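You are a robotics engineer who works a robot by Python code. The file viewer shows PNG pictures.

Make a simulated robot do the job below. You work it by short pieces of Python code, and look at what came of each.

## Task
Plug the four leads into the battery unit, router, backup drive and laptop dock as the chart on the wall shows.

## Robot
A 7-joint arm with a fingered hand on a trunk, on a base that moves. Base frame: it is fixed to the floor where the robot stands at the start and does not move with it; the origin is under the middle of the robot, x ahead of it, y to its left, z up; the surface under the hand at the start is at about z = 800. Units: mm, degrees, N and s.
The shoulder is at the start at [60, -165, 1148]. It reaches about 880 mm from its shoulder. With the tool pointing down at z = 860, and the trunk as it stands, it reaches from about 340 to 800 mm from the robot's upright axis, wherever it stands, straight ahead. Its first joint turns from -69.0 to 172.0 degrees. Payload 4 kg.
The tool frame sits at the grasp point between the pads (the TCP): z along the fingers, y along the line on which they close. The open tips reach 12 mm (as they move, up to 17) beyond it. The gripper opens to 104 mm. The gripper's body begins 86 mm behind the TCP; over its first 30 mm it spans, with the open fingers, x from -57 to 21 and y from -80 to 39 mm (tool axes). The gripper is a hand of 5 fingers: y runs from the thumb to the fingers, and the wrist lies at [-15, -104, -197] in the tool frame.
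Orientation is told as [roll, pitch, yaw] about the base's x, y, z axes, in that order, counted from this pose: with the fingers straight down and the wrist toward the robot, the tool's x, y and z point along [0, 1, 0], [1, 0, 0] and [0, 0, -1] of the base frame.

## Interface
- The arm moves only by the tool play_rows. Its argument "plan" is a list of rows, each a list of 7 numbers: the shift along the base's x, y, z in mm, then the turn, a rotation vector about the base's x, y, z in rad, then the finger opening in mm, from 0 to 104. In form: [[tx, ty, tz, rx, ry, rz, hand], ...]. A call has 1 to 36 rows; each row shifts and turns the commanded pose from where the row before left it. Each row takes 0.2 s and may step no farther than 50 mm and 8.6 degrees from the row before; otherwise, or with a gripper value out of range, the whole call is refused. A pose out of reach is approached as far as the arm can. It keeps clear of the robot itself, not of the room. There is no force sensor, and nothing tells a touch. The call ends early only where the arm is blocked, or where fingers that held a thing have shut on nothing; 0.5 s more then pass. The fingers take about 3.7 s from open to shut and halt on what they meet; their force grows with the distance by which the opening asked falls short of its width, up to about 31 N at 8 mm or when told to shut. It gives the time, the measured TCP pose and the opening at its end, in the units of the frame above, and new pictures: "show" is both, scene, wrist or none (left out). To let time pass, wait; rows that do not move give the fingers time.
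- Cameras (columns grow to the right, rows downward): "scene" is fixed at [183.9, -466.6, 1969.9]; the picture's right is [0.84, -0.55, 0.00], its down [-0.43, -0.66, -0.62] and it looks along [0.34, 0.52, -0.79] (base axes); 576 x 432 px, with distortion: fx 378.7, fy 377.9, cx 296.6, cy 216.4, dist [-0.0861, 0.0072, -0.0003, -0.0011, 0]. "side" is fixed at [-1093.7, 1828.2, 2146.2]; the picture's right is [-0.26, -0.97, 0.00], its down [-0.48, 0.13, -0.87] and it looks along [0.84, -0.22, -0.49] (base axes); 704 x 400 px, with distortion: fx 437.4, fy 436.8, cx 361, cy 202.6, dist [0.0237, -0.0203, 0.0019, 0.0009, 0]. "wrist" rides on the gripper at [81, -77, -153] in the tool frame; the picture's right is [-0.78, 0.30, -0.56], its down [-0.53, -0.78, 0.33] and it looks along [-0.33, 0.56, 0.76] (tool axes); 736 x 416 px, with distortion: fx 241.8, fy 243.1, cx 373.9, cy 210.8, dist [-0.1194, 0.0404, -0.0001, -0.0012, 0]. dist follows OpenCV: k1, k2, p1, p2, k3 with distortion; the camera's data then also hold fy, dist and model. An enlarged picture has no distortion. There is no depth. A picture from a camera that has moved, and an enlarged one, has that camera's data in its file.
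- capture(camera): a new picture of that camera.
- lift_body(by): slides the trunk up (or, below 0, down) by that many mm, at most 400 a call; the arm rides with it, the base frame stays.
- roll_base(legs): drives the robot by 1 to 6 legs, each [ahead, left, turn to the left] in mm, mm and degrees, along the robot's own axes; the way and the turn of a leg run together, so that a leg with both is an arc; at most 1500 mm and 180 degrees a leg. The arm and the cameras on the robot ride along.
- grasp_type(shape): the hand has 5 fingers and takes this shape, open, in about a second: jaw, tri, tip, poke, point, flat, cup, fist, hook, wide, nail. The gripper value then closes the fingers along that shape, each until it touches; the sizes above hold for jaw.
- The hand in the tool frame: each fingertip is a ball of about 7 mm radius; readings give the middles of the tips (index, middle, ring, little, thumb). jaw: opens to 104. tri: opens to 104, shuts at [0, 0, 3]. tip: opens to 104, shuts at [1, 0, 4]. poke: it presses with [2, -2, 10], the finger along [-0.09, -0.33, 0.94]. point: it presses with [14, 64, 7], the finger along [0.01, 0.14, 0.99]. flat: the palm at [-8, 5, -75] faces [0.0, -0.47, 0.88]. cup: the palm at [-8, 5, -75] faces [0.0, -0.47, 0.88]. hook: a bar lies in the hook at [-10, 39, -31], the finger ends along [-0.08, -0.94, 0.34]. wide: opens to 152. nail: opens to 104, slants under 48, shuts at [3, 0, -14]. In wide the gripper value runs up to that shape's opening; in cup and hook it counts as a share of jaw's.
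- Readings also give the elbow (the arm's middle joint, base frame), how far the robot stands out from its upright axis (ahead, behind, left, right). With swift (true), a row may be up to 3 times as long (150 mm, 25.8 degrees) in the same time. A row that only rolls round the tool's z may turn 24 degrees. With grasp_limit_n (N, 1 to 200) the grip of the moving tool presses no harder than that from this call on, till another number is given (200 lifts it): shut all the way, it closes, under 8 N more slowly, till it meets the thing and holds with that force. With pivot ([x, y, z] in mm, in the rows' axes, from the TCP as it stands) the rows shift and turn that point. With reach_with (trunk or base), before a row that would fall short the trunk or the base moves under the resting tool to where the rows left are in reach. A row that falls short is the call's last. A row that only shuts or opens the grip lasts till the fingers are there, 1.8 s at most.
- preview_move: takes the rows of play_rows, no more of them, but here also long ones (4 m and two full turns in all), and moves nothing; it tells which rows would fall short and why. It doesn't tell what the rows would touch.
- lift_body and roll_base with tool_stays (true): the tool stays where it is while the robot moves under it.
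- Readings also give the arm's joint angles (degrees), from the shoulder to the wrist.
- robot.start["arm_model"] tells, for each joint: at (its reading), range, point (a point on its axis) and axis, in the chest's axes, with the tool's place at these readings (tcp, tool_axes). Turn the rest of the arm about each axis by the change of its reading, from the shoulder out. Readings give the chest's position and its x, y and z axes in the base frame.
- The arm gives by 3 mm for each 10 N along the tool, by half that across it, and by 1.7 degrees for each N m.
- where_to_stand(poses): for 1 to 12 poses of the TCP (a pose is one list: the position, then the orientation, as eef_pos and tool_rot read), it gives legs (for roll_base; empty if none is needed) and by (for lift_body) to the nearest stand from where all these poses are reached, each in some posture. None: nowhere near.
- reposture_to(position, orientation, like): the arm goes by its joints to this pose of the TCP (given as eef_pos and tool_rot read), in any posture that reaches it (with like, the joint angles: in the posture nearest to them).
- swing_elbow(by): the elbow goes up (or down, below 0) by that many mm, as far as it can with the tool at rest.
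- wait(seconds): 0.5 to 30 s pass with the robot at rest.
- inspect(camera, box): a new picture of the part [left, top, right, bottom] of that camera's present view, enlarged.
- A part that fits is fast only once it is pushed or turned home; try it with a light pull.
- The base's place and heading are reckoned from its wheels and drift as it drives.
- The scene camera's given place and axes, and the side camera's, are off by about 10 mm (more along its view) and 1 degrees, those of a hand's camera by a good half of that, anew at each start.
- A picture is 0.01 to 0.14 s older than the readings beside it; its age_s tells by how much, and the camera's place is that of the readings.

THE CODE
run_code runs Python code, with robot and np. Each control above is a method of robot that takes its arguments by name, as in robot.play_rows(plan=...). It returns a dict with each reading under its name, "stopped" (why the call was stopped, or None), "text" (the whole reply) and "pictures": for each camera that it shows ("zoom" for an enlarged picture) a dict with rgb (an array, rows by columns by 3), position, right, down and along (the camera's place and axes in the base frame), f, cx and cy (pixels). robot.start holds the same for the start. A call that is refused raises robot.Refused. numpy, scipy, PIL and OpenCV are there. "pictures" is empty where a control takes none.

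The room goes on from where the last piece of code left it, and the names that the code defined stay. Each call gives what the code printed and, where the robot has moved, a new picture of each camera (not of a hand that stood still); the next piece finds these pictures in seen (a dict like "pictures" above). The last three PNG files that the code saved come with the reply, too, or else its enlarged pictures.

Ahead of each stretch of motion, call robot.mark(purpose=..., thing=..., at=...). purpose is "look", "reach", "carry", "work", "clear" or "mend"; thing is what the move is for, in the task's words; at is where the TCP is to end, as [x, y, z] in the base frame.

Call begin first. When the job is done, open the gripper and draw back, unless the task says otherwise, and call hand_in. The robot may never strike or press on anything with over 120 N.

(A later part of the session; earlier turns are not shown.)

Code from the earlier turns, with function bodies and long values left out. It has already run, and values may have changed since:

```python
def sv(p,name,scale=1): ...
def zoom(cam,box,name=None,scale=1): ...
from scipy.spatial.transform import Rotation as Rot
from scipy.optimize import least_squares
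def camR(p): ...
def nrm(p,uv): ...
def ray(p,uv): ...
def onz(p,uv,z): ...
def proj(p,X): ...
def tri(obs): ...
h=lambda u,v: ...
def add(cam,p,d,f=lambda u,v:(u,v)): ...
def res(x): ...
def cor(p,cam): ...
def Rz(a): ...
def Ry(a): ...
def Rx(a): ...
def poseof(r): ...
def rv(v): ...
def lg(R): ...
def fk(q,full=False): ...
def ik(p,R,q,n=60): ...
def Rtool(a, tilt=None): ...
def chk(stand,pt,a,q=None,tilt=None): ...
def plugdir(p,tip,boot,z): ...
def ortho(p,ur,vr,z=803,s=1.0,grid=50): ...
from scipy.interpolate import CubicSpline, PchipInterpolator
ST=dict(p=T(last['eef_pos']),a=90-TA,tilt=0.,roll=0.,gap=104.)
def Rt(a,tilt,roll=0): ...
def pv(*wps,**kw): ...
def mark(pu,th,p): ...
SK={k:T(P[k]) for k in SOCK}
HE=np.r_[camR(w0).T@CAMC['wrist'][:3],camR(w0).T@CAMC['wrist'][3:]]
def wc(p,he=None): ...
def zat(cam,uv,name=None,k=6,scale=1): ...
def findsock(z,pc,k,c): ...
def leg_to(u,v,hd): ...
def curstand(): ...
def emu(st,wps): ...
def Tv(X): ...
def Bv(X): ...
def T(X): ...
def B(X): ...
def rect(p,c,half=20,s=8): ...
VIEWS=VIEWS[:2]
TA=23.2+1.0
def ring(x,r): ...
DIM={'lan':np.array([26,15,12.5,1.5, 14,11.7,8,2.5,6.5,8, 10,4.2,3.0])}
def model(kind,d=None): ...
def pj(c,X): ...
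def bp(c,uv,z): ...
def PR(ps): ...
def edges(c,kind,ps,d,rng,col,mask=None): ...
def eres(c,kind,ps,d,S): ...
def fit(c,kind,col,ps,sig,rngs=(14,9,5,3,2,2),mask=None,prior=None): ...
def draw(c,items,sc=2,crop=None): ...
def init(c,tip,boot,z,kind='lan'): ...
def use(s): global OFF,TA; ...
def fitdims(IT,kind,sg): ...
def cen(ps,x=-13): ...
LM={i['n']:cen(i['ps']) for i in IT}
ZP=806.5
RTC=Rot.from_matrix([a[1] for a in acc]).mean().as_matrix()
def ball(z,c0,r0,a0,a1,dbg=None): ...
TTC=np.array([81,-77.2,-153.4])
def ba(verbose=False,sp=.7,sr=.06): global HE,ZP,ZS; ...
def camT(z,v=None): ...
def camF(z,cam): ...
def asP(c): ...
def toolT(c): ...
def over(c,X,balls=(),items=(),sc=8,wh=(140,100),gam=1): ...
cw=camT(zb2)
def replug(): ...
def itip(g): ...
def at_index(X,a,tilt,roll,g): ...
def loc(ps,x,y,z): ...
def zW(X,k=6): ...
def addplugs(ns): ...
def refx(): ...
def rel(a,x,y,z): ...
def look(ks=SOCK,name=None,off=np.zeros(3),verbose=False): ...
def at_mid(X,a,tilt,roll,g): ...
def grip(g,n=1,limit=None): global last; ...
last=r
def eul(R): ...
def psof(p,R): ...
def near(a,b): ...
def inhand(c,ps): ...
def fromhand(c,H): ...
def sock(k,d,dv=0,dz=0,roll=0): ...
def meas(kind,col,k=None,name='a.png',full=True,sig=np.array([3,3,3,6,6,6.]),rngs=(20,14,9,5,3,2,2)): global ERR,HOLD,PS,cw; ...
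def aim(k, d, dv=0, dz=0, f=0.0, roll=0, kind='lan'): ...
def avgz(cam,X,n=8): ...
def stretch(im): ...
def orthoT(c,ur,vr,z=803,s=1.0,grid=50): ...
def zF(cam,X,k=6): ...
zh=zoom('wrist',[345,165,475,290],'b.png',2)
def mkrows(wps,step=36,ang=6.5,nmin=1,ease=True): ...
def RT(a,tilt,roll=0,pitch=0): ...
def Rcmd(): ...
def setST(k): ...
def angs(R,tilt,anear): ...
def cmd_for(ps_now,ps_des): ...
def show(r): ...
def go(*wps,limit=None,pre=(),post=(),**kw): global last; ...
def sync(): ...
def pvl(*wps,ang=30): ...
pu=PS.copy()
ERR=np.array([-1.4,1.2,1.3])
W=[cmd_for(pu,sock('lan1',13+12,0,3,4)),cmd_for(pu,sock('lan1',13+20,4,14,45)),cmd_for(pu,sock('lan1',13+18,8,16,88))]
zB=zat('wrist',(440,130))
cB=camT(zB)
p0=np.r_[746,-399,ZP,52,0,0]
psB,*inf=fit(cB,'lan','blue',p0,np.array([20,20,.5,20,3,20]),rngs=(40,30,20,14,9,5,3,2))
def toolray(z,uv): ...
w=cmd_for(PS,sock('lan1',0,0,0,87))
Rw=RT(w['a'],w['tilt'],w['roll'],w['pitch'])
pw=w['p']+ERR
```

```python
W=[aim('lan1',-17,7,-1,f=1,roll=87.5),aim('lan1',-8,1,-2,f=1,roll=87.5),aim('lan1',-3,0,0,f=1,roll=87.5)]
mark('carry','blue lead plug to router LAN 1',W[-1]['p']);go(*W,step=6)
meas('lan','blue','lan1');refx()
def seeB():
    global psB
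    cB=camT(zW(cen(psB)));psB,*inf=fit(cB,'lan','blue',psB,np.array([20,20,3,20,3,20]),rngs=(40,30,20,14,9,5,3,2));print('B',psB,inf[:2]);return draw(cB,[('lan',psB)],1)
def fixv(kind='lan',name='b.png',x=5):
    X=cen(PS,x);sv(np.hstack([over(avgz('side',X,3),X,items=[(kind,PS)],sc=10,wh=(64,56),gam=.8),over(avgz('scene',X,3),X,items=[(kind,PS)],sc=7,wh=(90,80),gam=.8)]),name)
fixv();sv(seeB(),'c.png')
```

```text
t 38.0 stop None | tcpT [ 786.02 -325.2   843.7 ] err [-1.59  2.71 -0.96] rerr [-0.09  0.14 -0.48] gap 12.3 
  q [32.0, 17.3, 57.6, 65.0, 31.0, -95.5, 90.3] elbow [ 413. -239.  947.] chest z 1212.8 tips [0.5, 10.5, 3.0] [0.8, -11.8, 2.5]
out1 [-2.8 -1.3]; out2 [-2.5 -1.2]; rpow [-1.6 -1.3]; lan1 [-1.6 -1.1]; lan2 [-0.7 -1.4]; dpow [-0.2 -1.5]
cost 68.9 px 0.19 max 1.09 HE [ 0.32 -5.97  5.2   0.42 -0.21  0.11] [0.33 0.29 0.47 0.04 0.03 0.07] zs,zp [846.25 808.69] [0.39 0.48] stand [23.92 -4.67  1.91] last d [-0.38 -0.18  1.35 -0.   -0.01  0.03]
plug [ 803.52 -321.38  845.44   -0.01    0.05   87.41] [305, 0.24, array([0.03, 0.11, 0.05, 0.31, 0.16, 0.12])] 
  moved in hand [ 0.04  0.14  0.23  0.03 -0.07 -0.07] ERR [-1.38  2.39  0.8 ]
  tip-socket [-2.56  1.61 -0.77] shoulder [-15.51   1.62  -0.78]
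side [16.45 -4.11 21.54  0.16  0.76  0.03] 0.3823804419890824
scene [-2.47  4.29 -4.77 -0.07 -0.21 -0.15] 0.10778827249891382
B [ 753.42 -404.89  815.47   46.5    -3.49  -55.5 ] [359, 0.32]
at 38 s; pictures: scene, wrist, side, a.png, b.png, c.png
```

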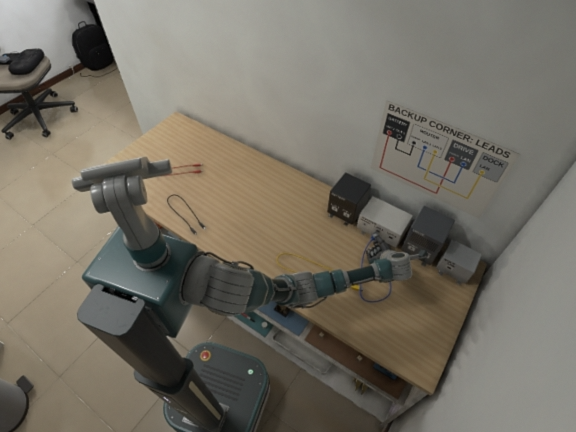

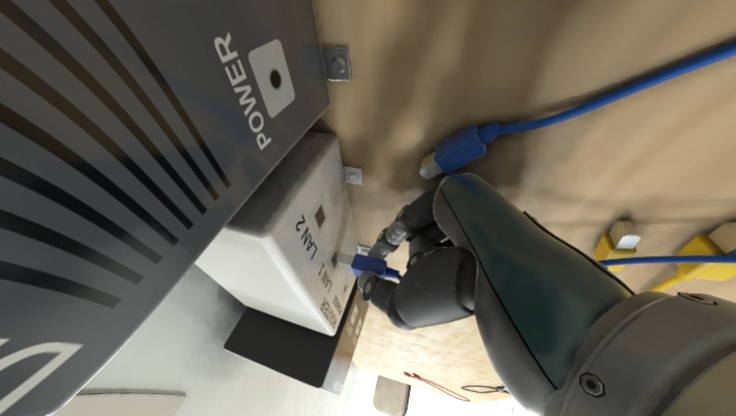

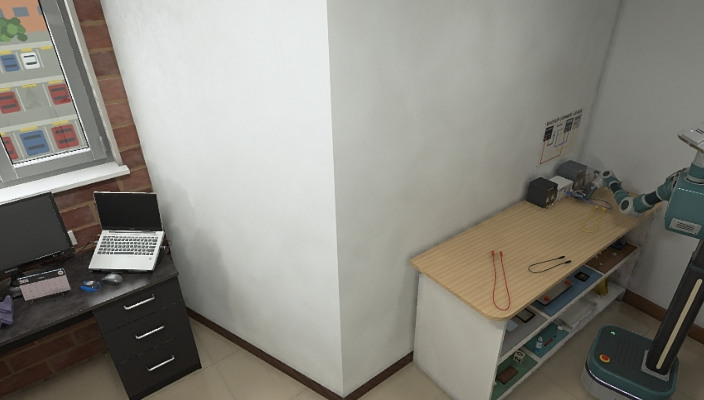

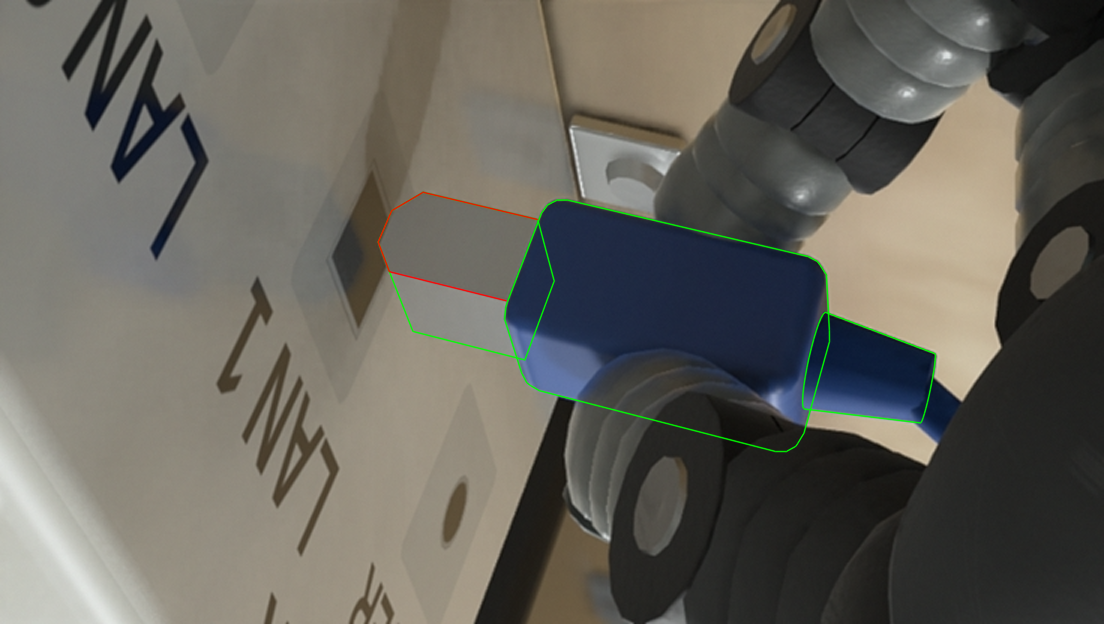

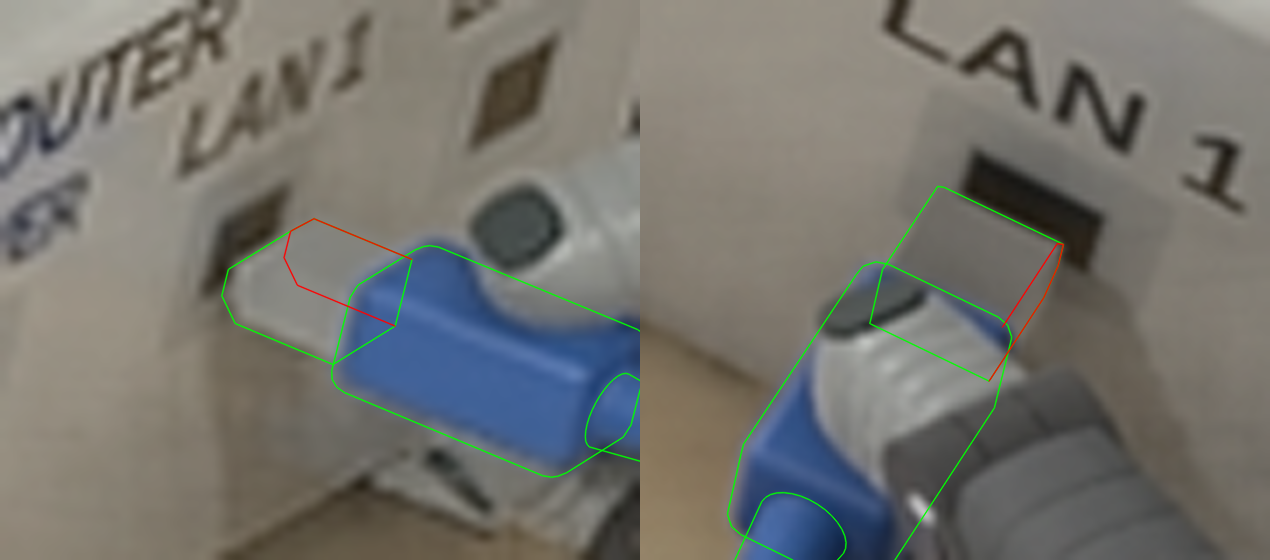

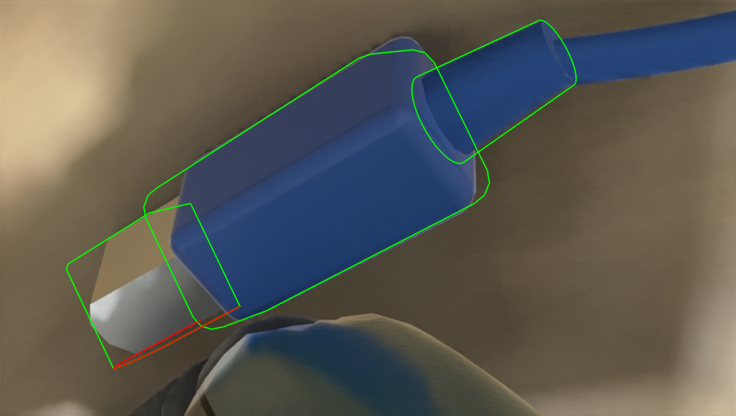

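```python
DIM['lan']=DIM['lan']*0.9965
PS,*inf=fit(cw,'lan','blue',PS,np.array([3,3,3,6,6,6.]),rngs=(5,3,2,2));HOLD=inhand(cw,PS);print(cen(PS,12.9)-SK['lan1'])
W=[aim('lan1',-1.8,-.1,f=1,roll=88.5),aim('lan1',-.5,-.1,f=1,roll=88.5),aim('lan1',4,-.1,f=1,roll=88.5)]
mark('work','blue lead plug into router LAN 1',W[-1]['p']);go(*W,step=1.6)
meas('lan','blue','lan1');refx();fixv()
```

```text
[-2.79  1.02 -0.48]
t 39.7 stop None | tcpT [ 791.48 -327.41  844.2 ] err [-2.82  1.81 -0.89] rerr [-0.2   0.29 -0.3 ] gap 12.4 
  q [33.1, 18.4, 57.5, 62.4, 31.1, -95.0, 90.2] elbow [ 415. -241.  957.] chest z 1212.8 tips [0.5, 10.5, 3.0] [-0.1, -12.4, 2.1]
out1 -; out2 [-3.7  0.5]; rpow [-2.6  0.2]; lan1 -; lan2 [-1.7  0.1]; dpow [-1.1 -0.1]
cost 70.4 px 0.19 max 1.08 HE [ 0.31 -5.89  5.33  0.42 -0.2   0.13] [0.32 0.27 0.45 0.03 0.03 0.06] zs,zp [846.04 808.44] [0.35 0.44] stand [23.9  -4.91  1.67] last d [-0.2   0.68  0.3  -0.02 -0.    0.04]
plug [ 808.74 -323.26  845.94    0.37    0.48   87.48] [288, 0.23, array([0.04, 0.12, 0.06, 0.3 , 0.14, 0.13])] 
  moved in hand [-0.47  0.6  -0.13  0.39  0.7  -0.88] ERR [-2.19  1.57  0.73]
  tip-socket [ 2.61 -0.18  0.04] shoulder [-10.29  -0.26  -0.07]
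side [15.87 -3.13 21.68  0.16  0.75  0.03] 0.3840730674135748
scene [-2.94  4.31 -4.54 -0.07 -0.21 -0.15] 0.10681445527372184
at 40 s; pictures: scene, wrist, side, a.png, b.png
```

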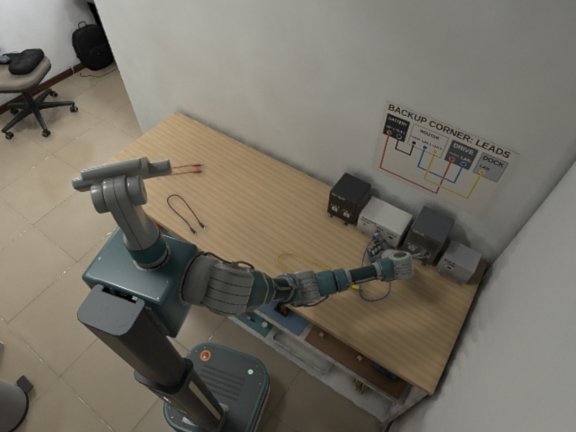

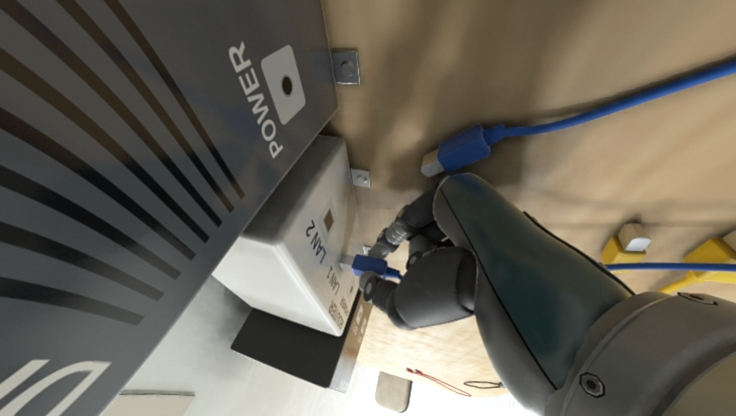

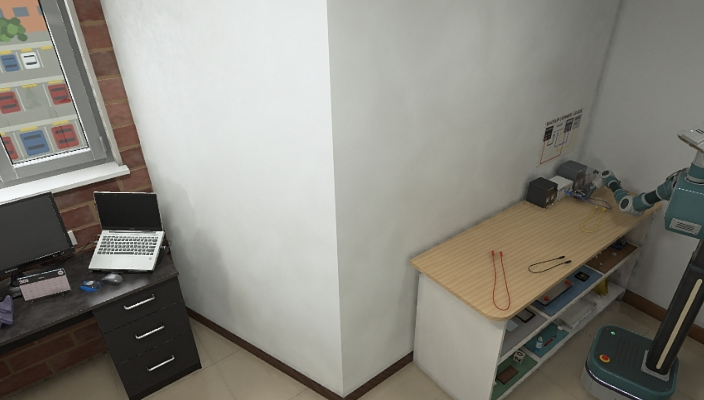

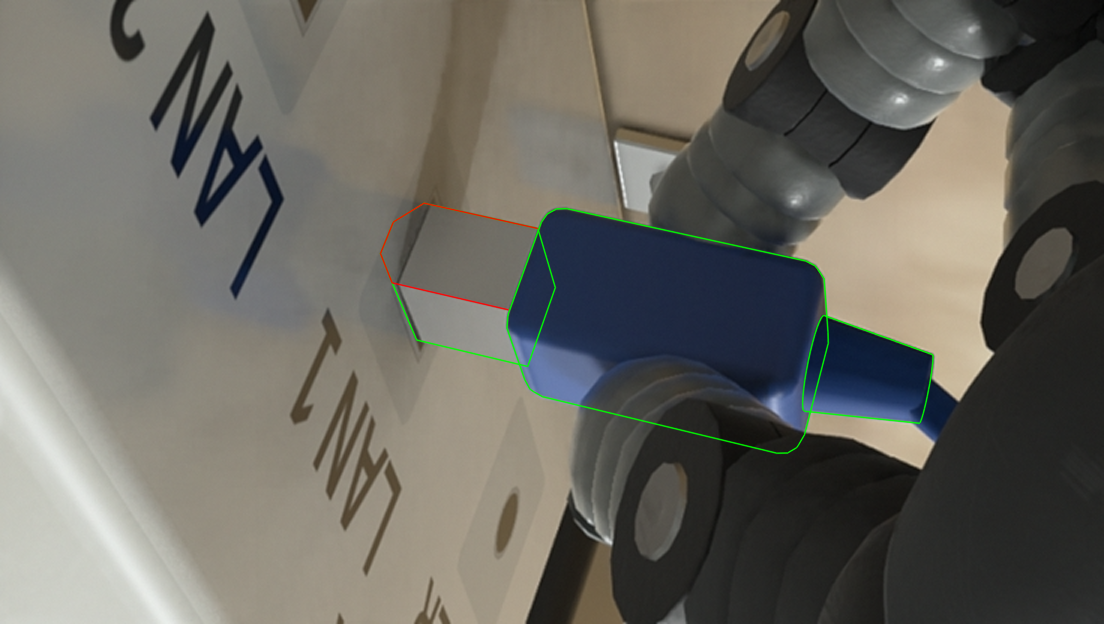

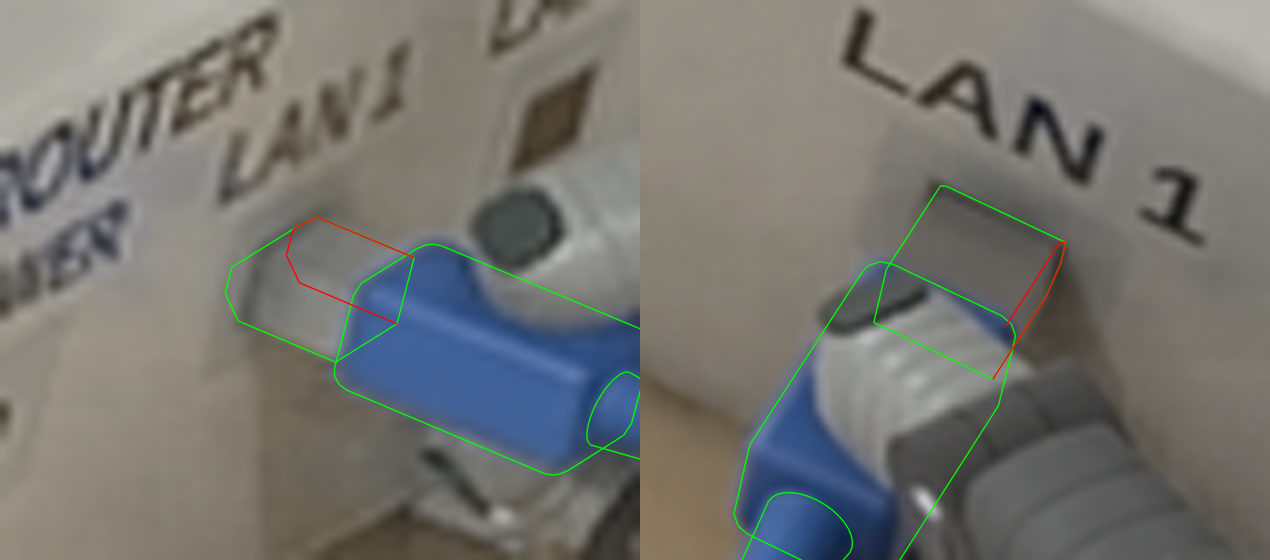

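```python
w=dict(p=ST['p']+[12,0,0],roll=ST['roll']+.5)
mark('work','blue lead plug into router LAN 1',w['p']);go(w,step=2.5)
meas('lan','blue','lan1');refx();fixv()
```

```text
t 41.2 stop None | tcpT [ 798.43 -328.94  845.3 ] err [-7.76  0.21  0.21] rerr [-0.25  0.37  0.11] gap 10.9 
  q [34.6, 19.9, 57.1, 58.4, 30.9, -93.8, 89.4] elbow [ 424. -250.  960.] chest z 1214.4 tips [0.5, 10.8, 3.0] [-1.4, -10.4, 0.1]
out1 -; out2 -; rpow [-3.1  0.3]; lan1 -; lan2 [-1.7  0.4]; dpow [-0.7  0.2]
cost 72.0 px 0.19 max 1.08 HE [ 0.31 -5.86  5.34  0.42 -0.19  0.14] [0.31 0.26 0.44 0.03 0.03 0.06] zs,zp [845.93 808.31] [0.32 0.42] stand [23.89 -5.05  1.5 ] last d [-0.45  0.18  0.45  0.01  0.    0.04]
plug [ 813.35 -324.41  845.59    5.98    3.01   89.02] [199, 0.24, array([0.04, 0.17, 0.08, 0.43, 0.21, 0.17])] 
  moved in hand [-2.25  0.98  0.11  5.26  2.6   1.06] ERR [-7.23 -0.68  0.25]
  tip-socket [ 7.13 -0.07  0.37] shoulder [-5.68 -1.41 -0.31]
side [15.52 -2.2  22.09  0.16  0.76  0.03] 0.38379275380282873
scene [-3.28  4.14 -4.26 -0.07 -0.21 -0.15] 0.10610417294048008
at 41 s; pictures: scene, wrist, side, a.png, b.png
```

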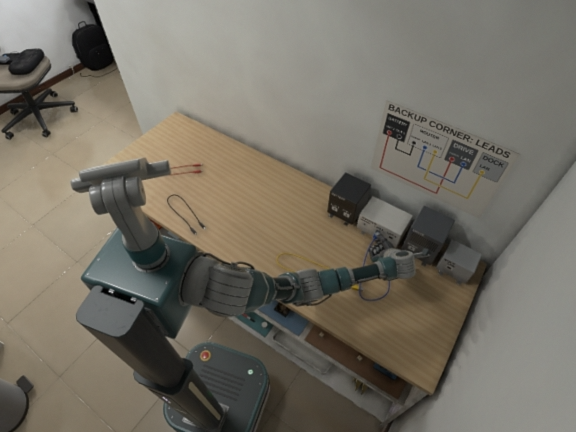

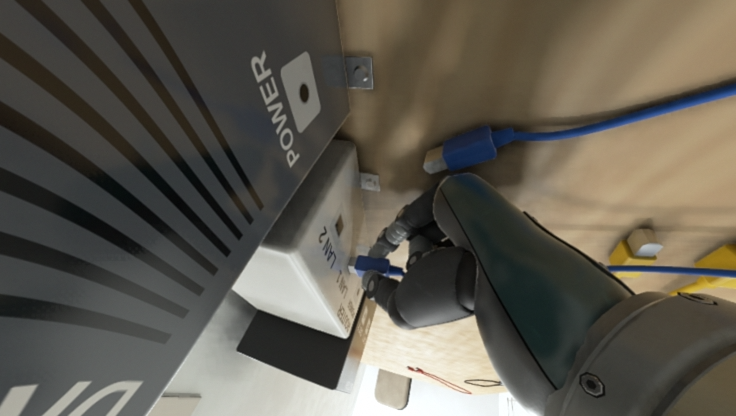

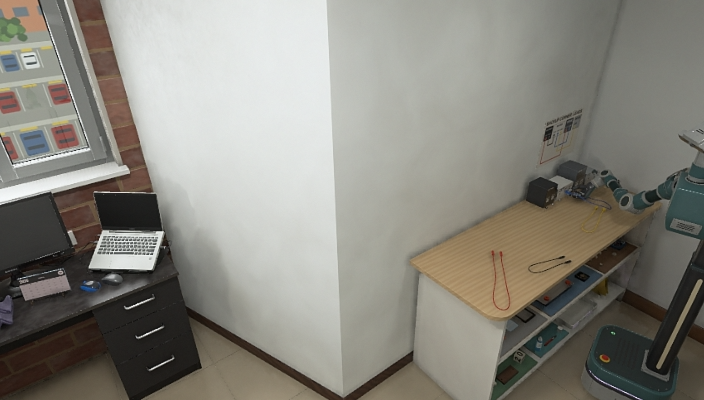

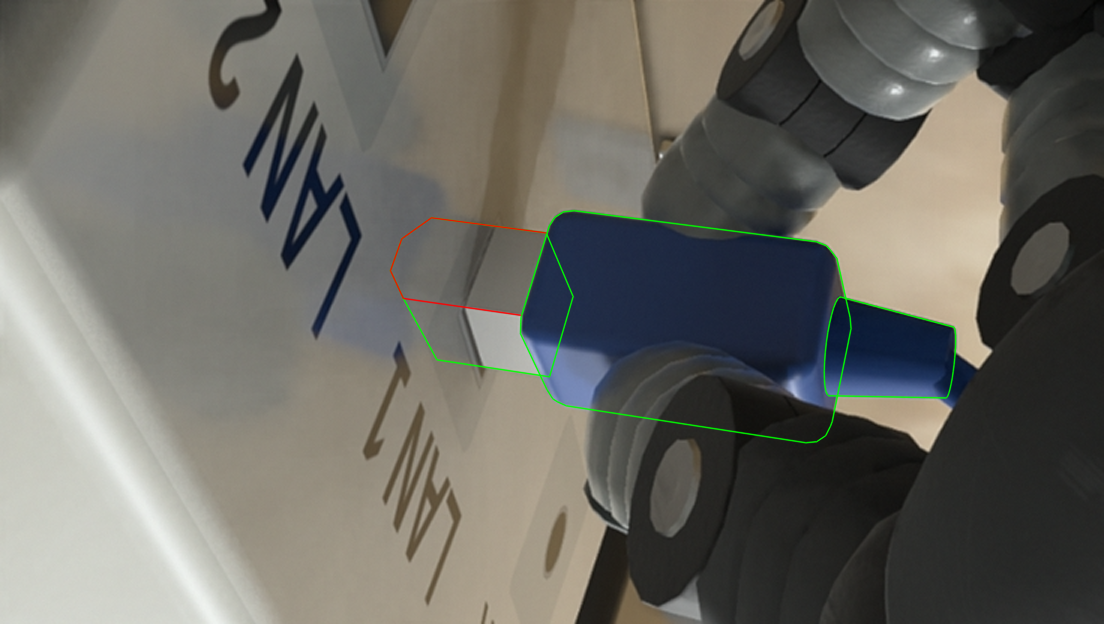

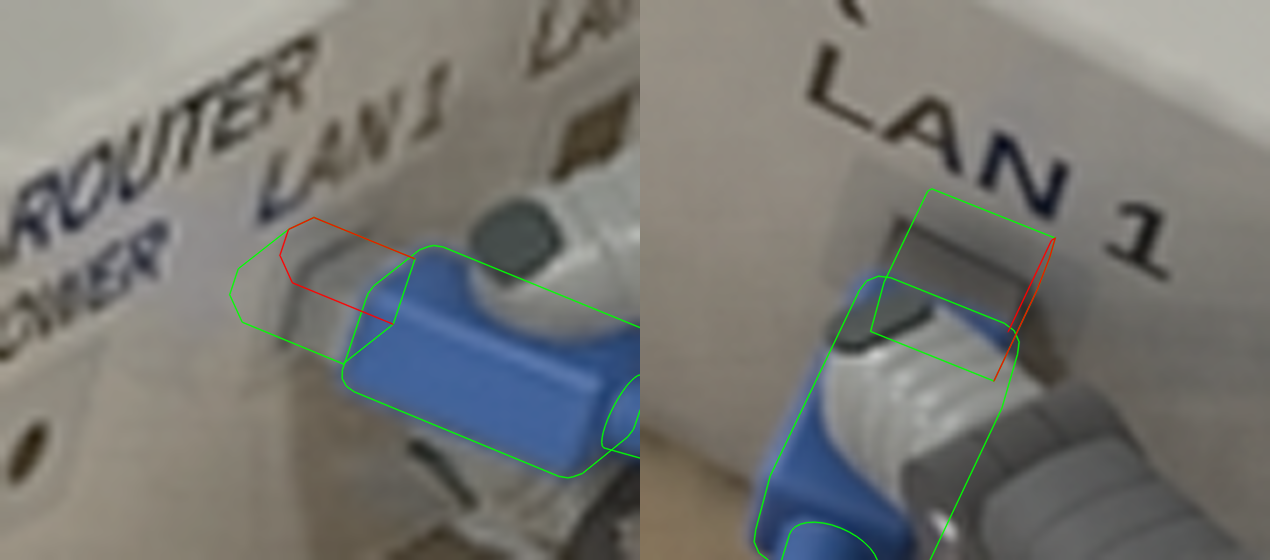

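```python
w=dict(p=ST['p']+[0,3.2,1.1])
mark('work','blue lead plug into router LAN 1',w['p']);go(w,step=1.6)
meas('lan','blue','lan1',rngs=(28,20,14,9,5,3,2,2));refx();fixv()
```

```text
t 42.0 stop None | tcpT [ 799.88 -326.    846.  ] err [-6.24 -0.06 -0.19] rerr [-0.42  0.49 -0.1 ] gap 11.0 
  q [34.5, 19.3, 57.0, 59.5, 30.7, -94.0, 90.0] elbow [ 423. -245.  956.] chest z 1213.4 tips [0.5, 10.8, 3.0] [-0.4, -9.9, 0.5]
out1 -; out2 -; rpow -; lan1 -; lan2 [-1.9  2.2]; dpow [0.1 2. ]
cost 74.1 px 0.19 max 1.08 HE [ 0.3  -5.92  5.2   0.42 -0.19  0.14] [0.31 0.25 0.43 0.03 0.03 0.06] zs,zp [846.01 808.37] [0.3 0.4] stand [23.88 -5.2   1.36] last d [-1.01 -0.7  -0.18 -0.02  0.01  0.03]
plug [ 814.54 -323.49  845.86    1.86    1.33   89.06] [198, 0.24, array([0.04, 0.17, 0.08, 0.48, 0.23, 0.19])] 
  moved in hand [ 0.77 -1.57 -0.76 -4.06 -1.5   0.08] ERR [-6.72 -1.34  0.24]
  tip-socket [ 8.4  -0.07  0.18] shoulder [-4.5  -0.49 -0.12]
side [15.16 -1.46 22.5   0.16  0.75  0.03] 0.3843697156213405
scene [-3.61  4.05 -3.87 -0.07 -0.21 -0.15] 0.10530535826380359
at 42 s; pictures: scene, wrist, side, a.png, b.png
```

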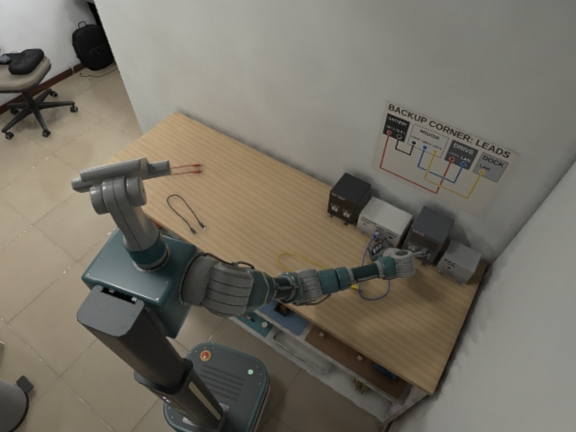

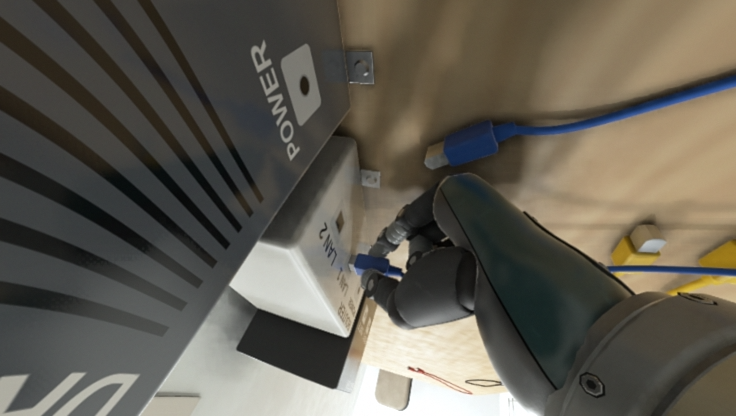

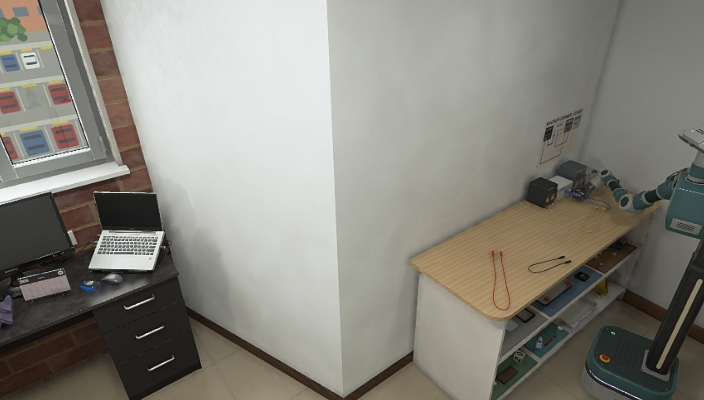

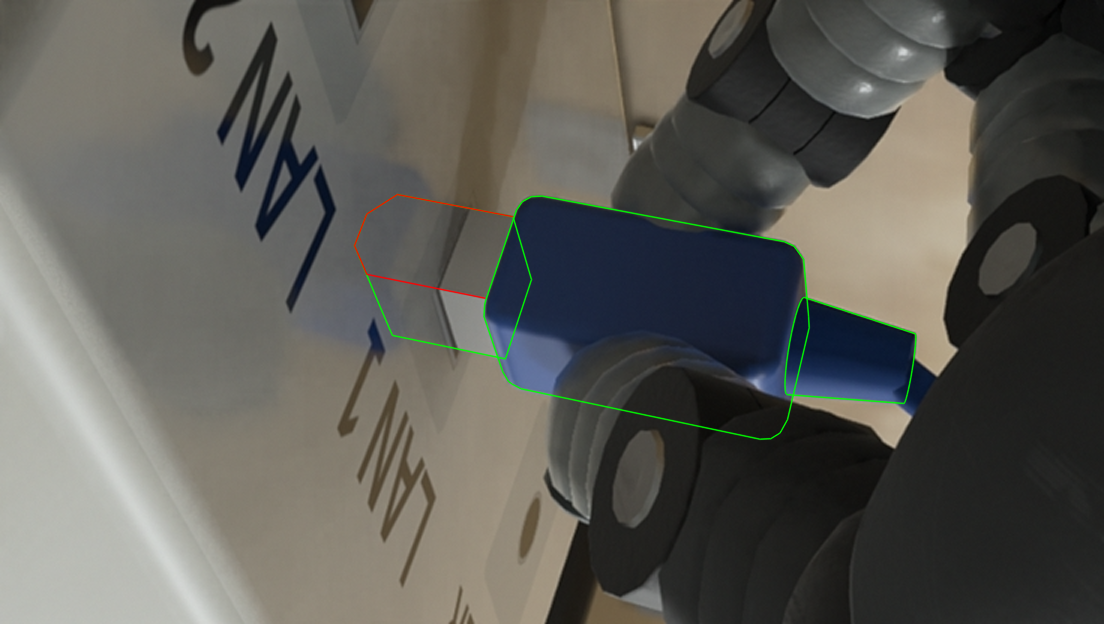

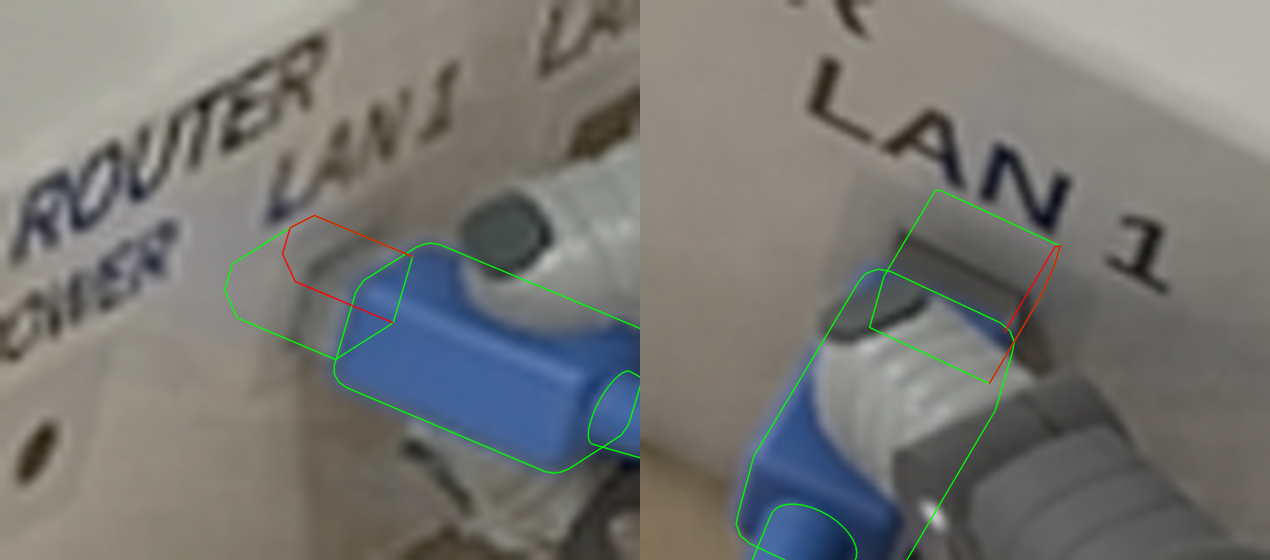

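```python
w=dict(p=ST['p']+[6.5,1.6,.6])
mark('work','blue lead plug into router LAN 1',w['p']);go(w,step=1.8)
meas('lan','blue','lan1',rngs=(28,20,14,9,5,3,2,2));refx();fixv()
```

```text
t 43.4 stop None | tcpT [ 804.48 -326.03  846.4 ] err [-8.04 -1.66 -0.39] rerr [-0.26  0.63  0.2 ] gap 11.0 
  q [35.4, 19.9, 56.5, 57.5, 30.4, -93.3, 89.9] elbow [ 426. -248.  963.] chest z 1213.3 tips [0.5, 10.8, 3.0] [-0.7, -10.5, 1.7]
out1 -; out2 -; rpow -; lan1 -; lan2 -; dpow [-0.9  1. ]
cost 74.6 px 0.19 max 1.08 HE [ 0.33 -5.93  5.23  0.42 -0.19  0.14] [0.3  0.24 0.43 0.03 0.03 0.06] zs,zp [845.97 808.33] [0.29 0.4 ] stand [23.88 -5.24  1.39] last d [-0.45  0.44 -0.07  0.    0.01  0.  ]
plug [ 819.05 -327.31  847.71   -3.44    3.45   85.64] [176, 0.26, array([0.05, 0.2 , 0.1 , 0.39, 0.18, 0.28])] 
  moved in hand [-0.53 -4.59  1.83 -5.51  2.06 -3.58] ERR [-8.11 -2.28 -0.37]
  tip-socket [12.88 -5.09  2.54] shoulder [ 0.02 -4.31  1.77]
side [15.04 -1.16 22.6   0.16  0.75  0.03] 0.3844164443494566
scene [-3.72  4.03 -3.75 -0.07 -0.21 -0.15] 0.10533390807860595
at 43 s; pictures: scene, wrist, side, a.png, b.png
```

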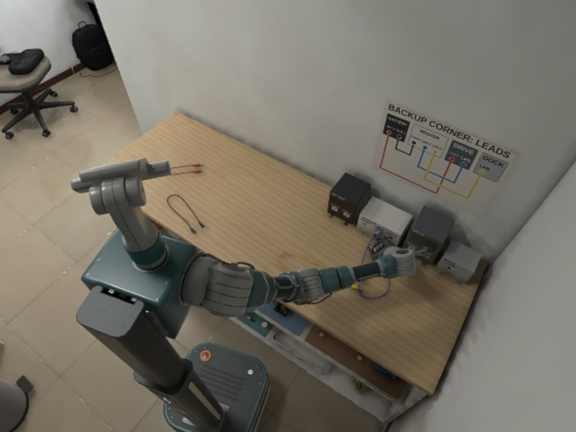

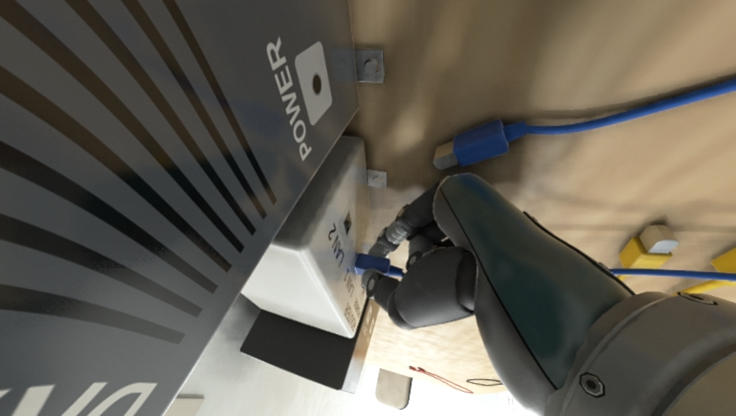

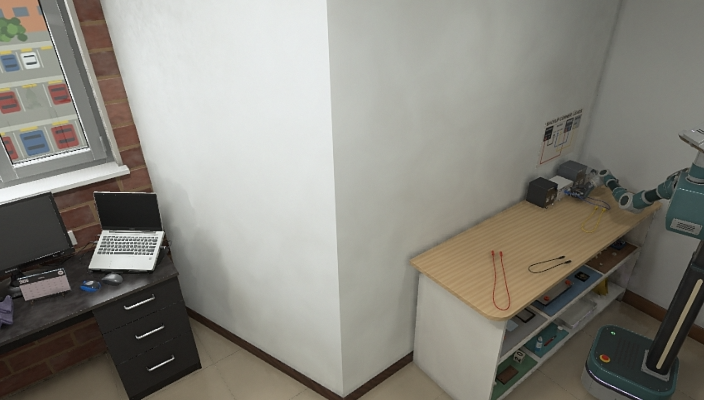

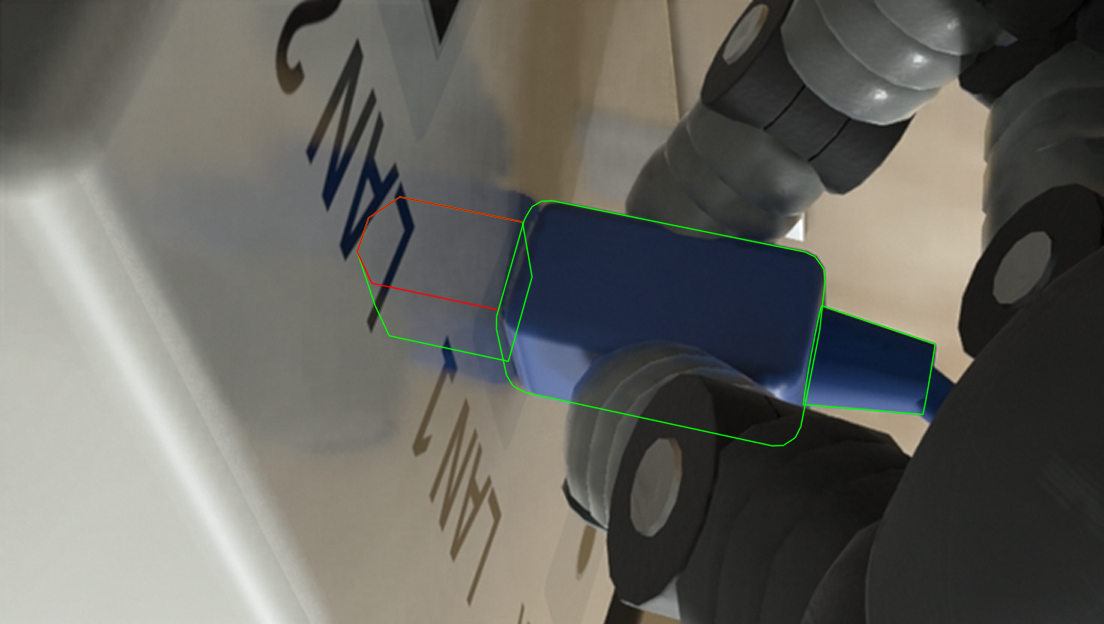

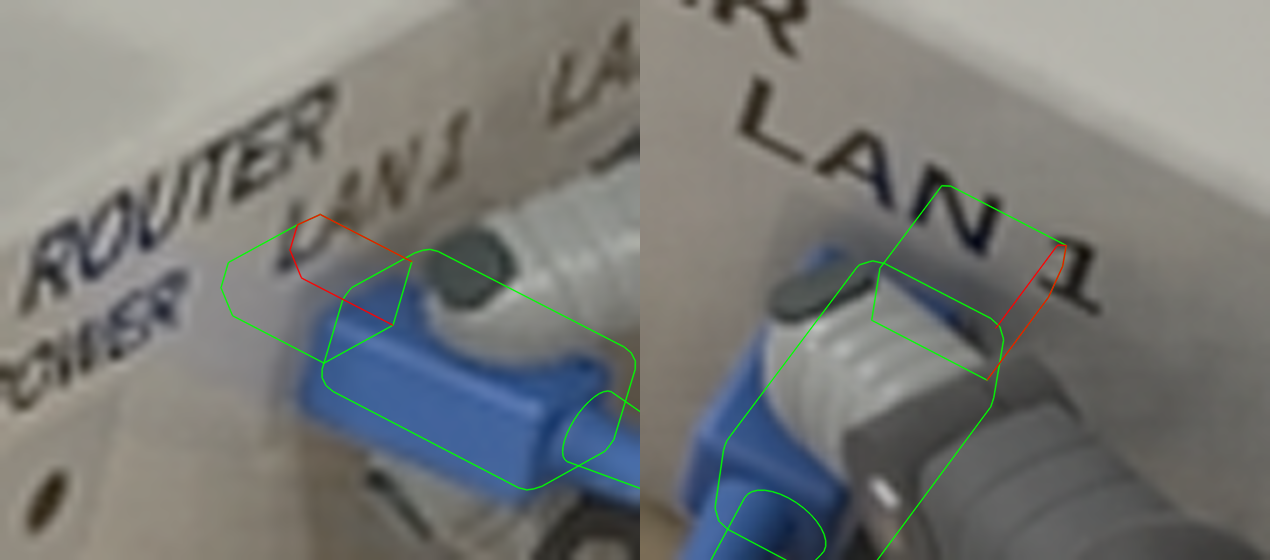

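```python
def depth(k,kind,col,d0,roll=0,name='a.png',new=True,ang=2.):
    global ERR,PS,cw,HOLD
    if new: VIEWS.append(look());locv()
    g=sock(k,d0,roll=roll);cw=camT(zW(cen(g,-8)))
    a_,b_=pj(cw,cen(g,-3)),pj(cw,cen(g,-20));e=(a_-b_)/np.linalg.norm(a_-b_)
    lim=min((pj(cw,g[:3]+[-2.5,y,zz])-a_)@e for y in(-7,7) for zz in(-7,7))
    PS,*inf=fit(cw,kind,col,g,np.array([5,.1,.1,ang,ang,.3]),rngs=(28,20,14,9,5,3,2,2),mask=lambda x:(x-a_)@e>lim)
    p,R=toolT(cw);ERR=p-ST['p'];HOLD=inhand(cw,PS)
    print(k,'shoulder',PS[:3]-SK[k],'angles',PS[3:],inf[:2],'ERR',ERR,'pinch x',((p+R@[0,0,3]-PS[:3])@PR(PS))[0].round(1))
    if name: sv(draw(cw,[(kind,PS)],1.5),name)
def locv(sp=.7,sr=.06):
    v=VIEWS[-1];Rh=rv(np.radians(HE[3:]));o0=T(v['pos']+v['R']@HE[:3]);R_=Rz(-TA)@v['R']@Rh;pts={**SK,**LM}
    if not v['ob']: v['d']=np.zeros(6);return
    X=np.array([pts[k] for k in v['ob']]);n=np.array(list(v['ob'].values()))[:,:2]
    def f(d):
        Y=(X-o0-d[:3])@(rv(np.radians(d[3:]))@R_);return np.r_[((Y[:,:2]/Y[:,2:]-n)*1400/.4).ravel(),d[:3]/sp,d[3:]/sr]
    s=least_squares(f,np.zeros(6),x_scale='jac');v['d']=s.x;print('  view d',s.x,'px',round(.4*abs(s.fun[:-6]).max(),2))
depth('lan1','lan','blue',0.3,roll=90,new=False,name=None)
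w=dict(p=ST['p']+[-10,-4.8,-1.6])
mark('work','blue lead plug in router LAN 1, light pull',w['p']);go(w,step=3.5)
depth('lan1','lan','blue',0.3,roll=90);fixv()
```

```text
lan1 shoulder [ 0.1  -0.03 -0.09] angles [ 0.94  1.72 89.85] [120, 0.24] ERR [-8.11 -2.28 -0.37] pinch x -12.9
t 44.6 stop None | tcpT [ 801.74 -326.65  844.9 ] err [-0.74  2.47 -0.29] rerr [-0.09  0.23  0.11] gap 10.6 
  q [34.8, 19.8, 57.0, 58.6, 31.0, -93.8, 89.7] elbow [ 426. -249.  963.] chest z 1214.1 tips [0.5, 10.8, 3.0] [0.8, -10.7, 1.2]
out1 -; out2 -; rpow -; lan1 -; lan2 [ 1.2 -0.4]; dpow [ 0.6 -0.5]
  view d [ 0.37 -0.36 -0.1  -0.02 -0.    0.01] px 0.07
lan1 shoulder [ 0.31 -0.05 -0.09] angles [ 1.14  1.   89.9 ] [116, 0.22] ERR [0.62 2.42 1.04] pinch x -14.4
at 45 s; pictures: scene, wrist, side, a.png, b.png
```

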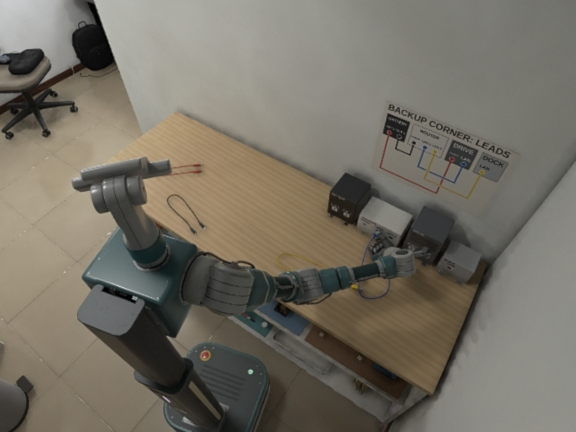

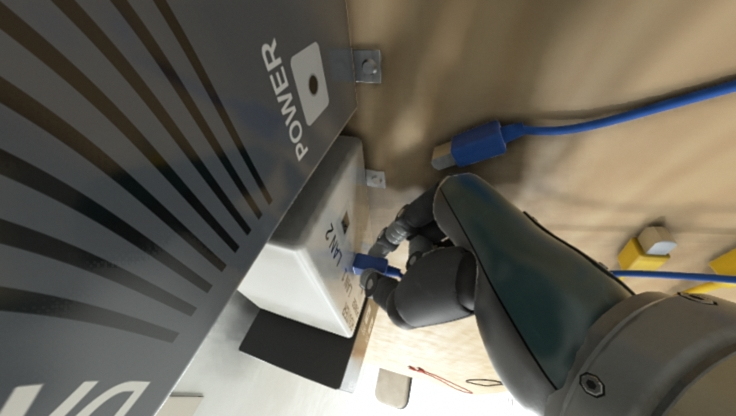

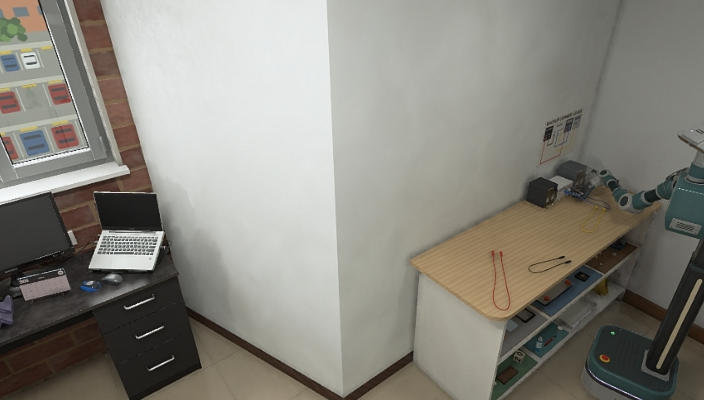

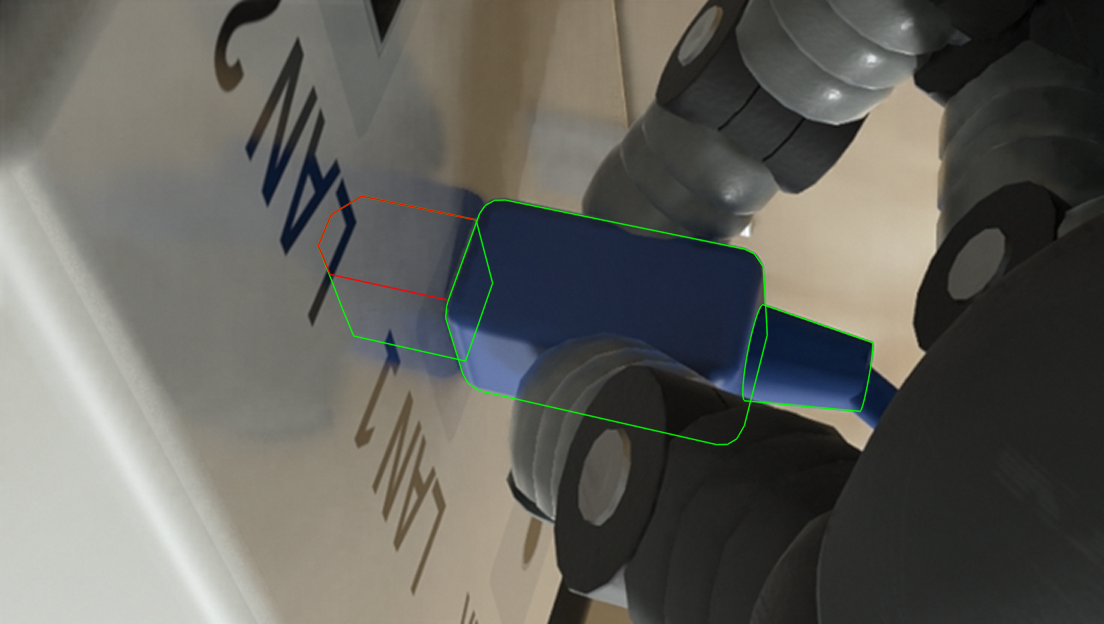

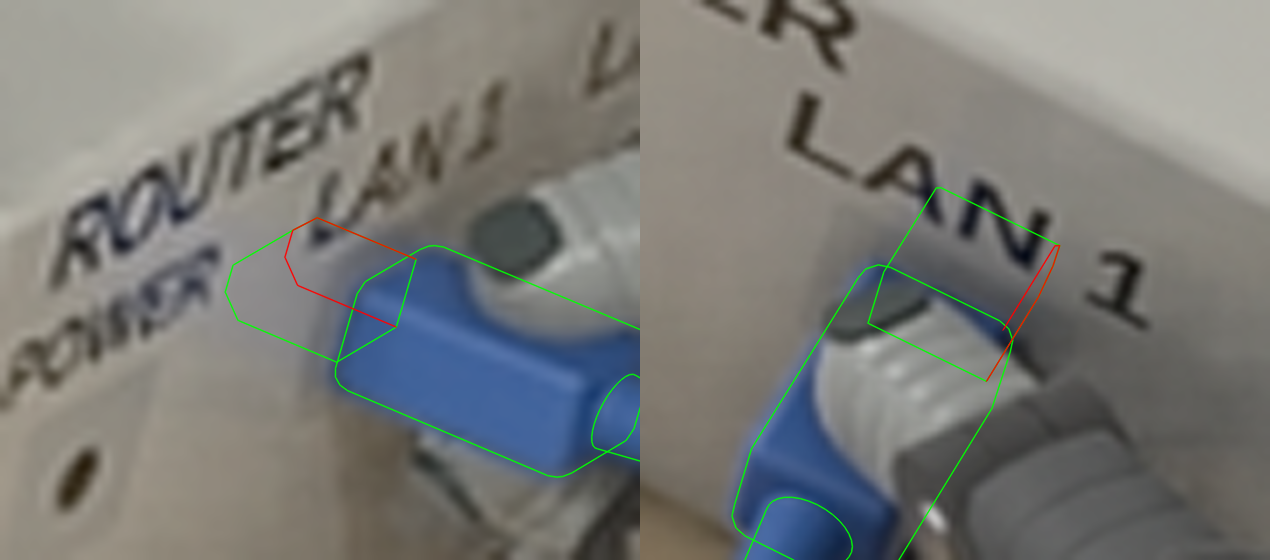

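```python
ERR=np.array([-1.4,1.7,1.0])
def mid(X,a,tilt,roll,g,pitch=0): return dict(p=np.array(X,float)-RT(a,tilt,roll,pitch)@[0,0,3.5]-ERR,a=a,tilt=tilt,roll=roll,gap=g,pitch=pitch)
c0=SK['lan1']+[-16,0,0]
W=[mid(c0+[-1,0,1],0,41,78,26),mid(c0+[-4,-4,5],2,40,48,26),mid(c0+[-24,-30,28],14,40,20,26),mid([745,-408,850],47,40,0,26)]
if pvl(*W):
    mark('clear','blue lead plug in router LAN 1',W[2]['p']);go(*W,pre=[26],step=18,ang=7)
    VIEWS.append(look());locv()
    sv(orthoT(zF('scene',[690,-430,803],4),(520,860),(-650,-200),s=2.4),'b.png')
    cB=camT(zW([745,-408,808]));sv(cB['rgb'],'a.png')
    cz=zF('scene',[960,-740,1000],3);sv(cz['rgb'],'c.png')
```

```text
7 every row is in reach

t 49.6 stop None | tcpT [ 742.68 -409.65  853.8 ] err [-2.18  1.69  2.12] rerr [ 0.01 -0.28 -0.38] gap 27.8 
  q [-1.3, 31.3, 33.9, 89.7, 38.5, -53.8, 40.7] elbow [ 266. -347.  928.] chest z 1214.3 tips [-0.1, 20.6, 4.1] [1.1, -21.7, 3.1]
out2 [-2.2  0.3]; rpow [-1.8  0.3]; lan1 -; lan2 [-1.4  0.1]; dpow [-1.2 -0.1]; dlan [-1.  -0.1]; klan [-0.8 -0.2]
  view d [-0.5   1.27  0.51 -0.02  0.    0.05] px 0.23
at 50 s; pictures: scene, wrist, side, b.png, a.png, c.png
```

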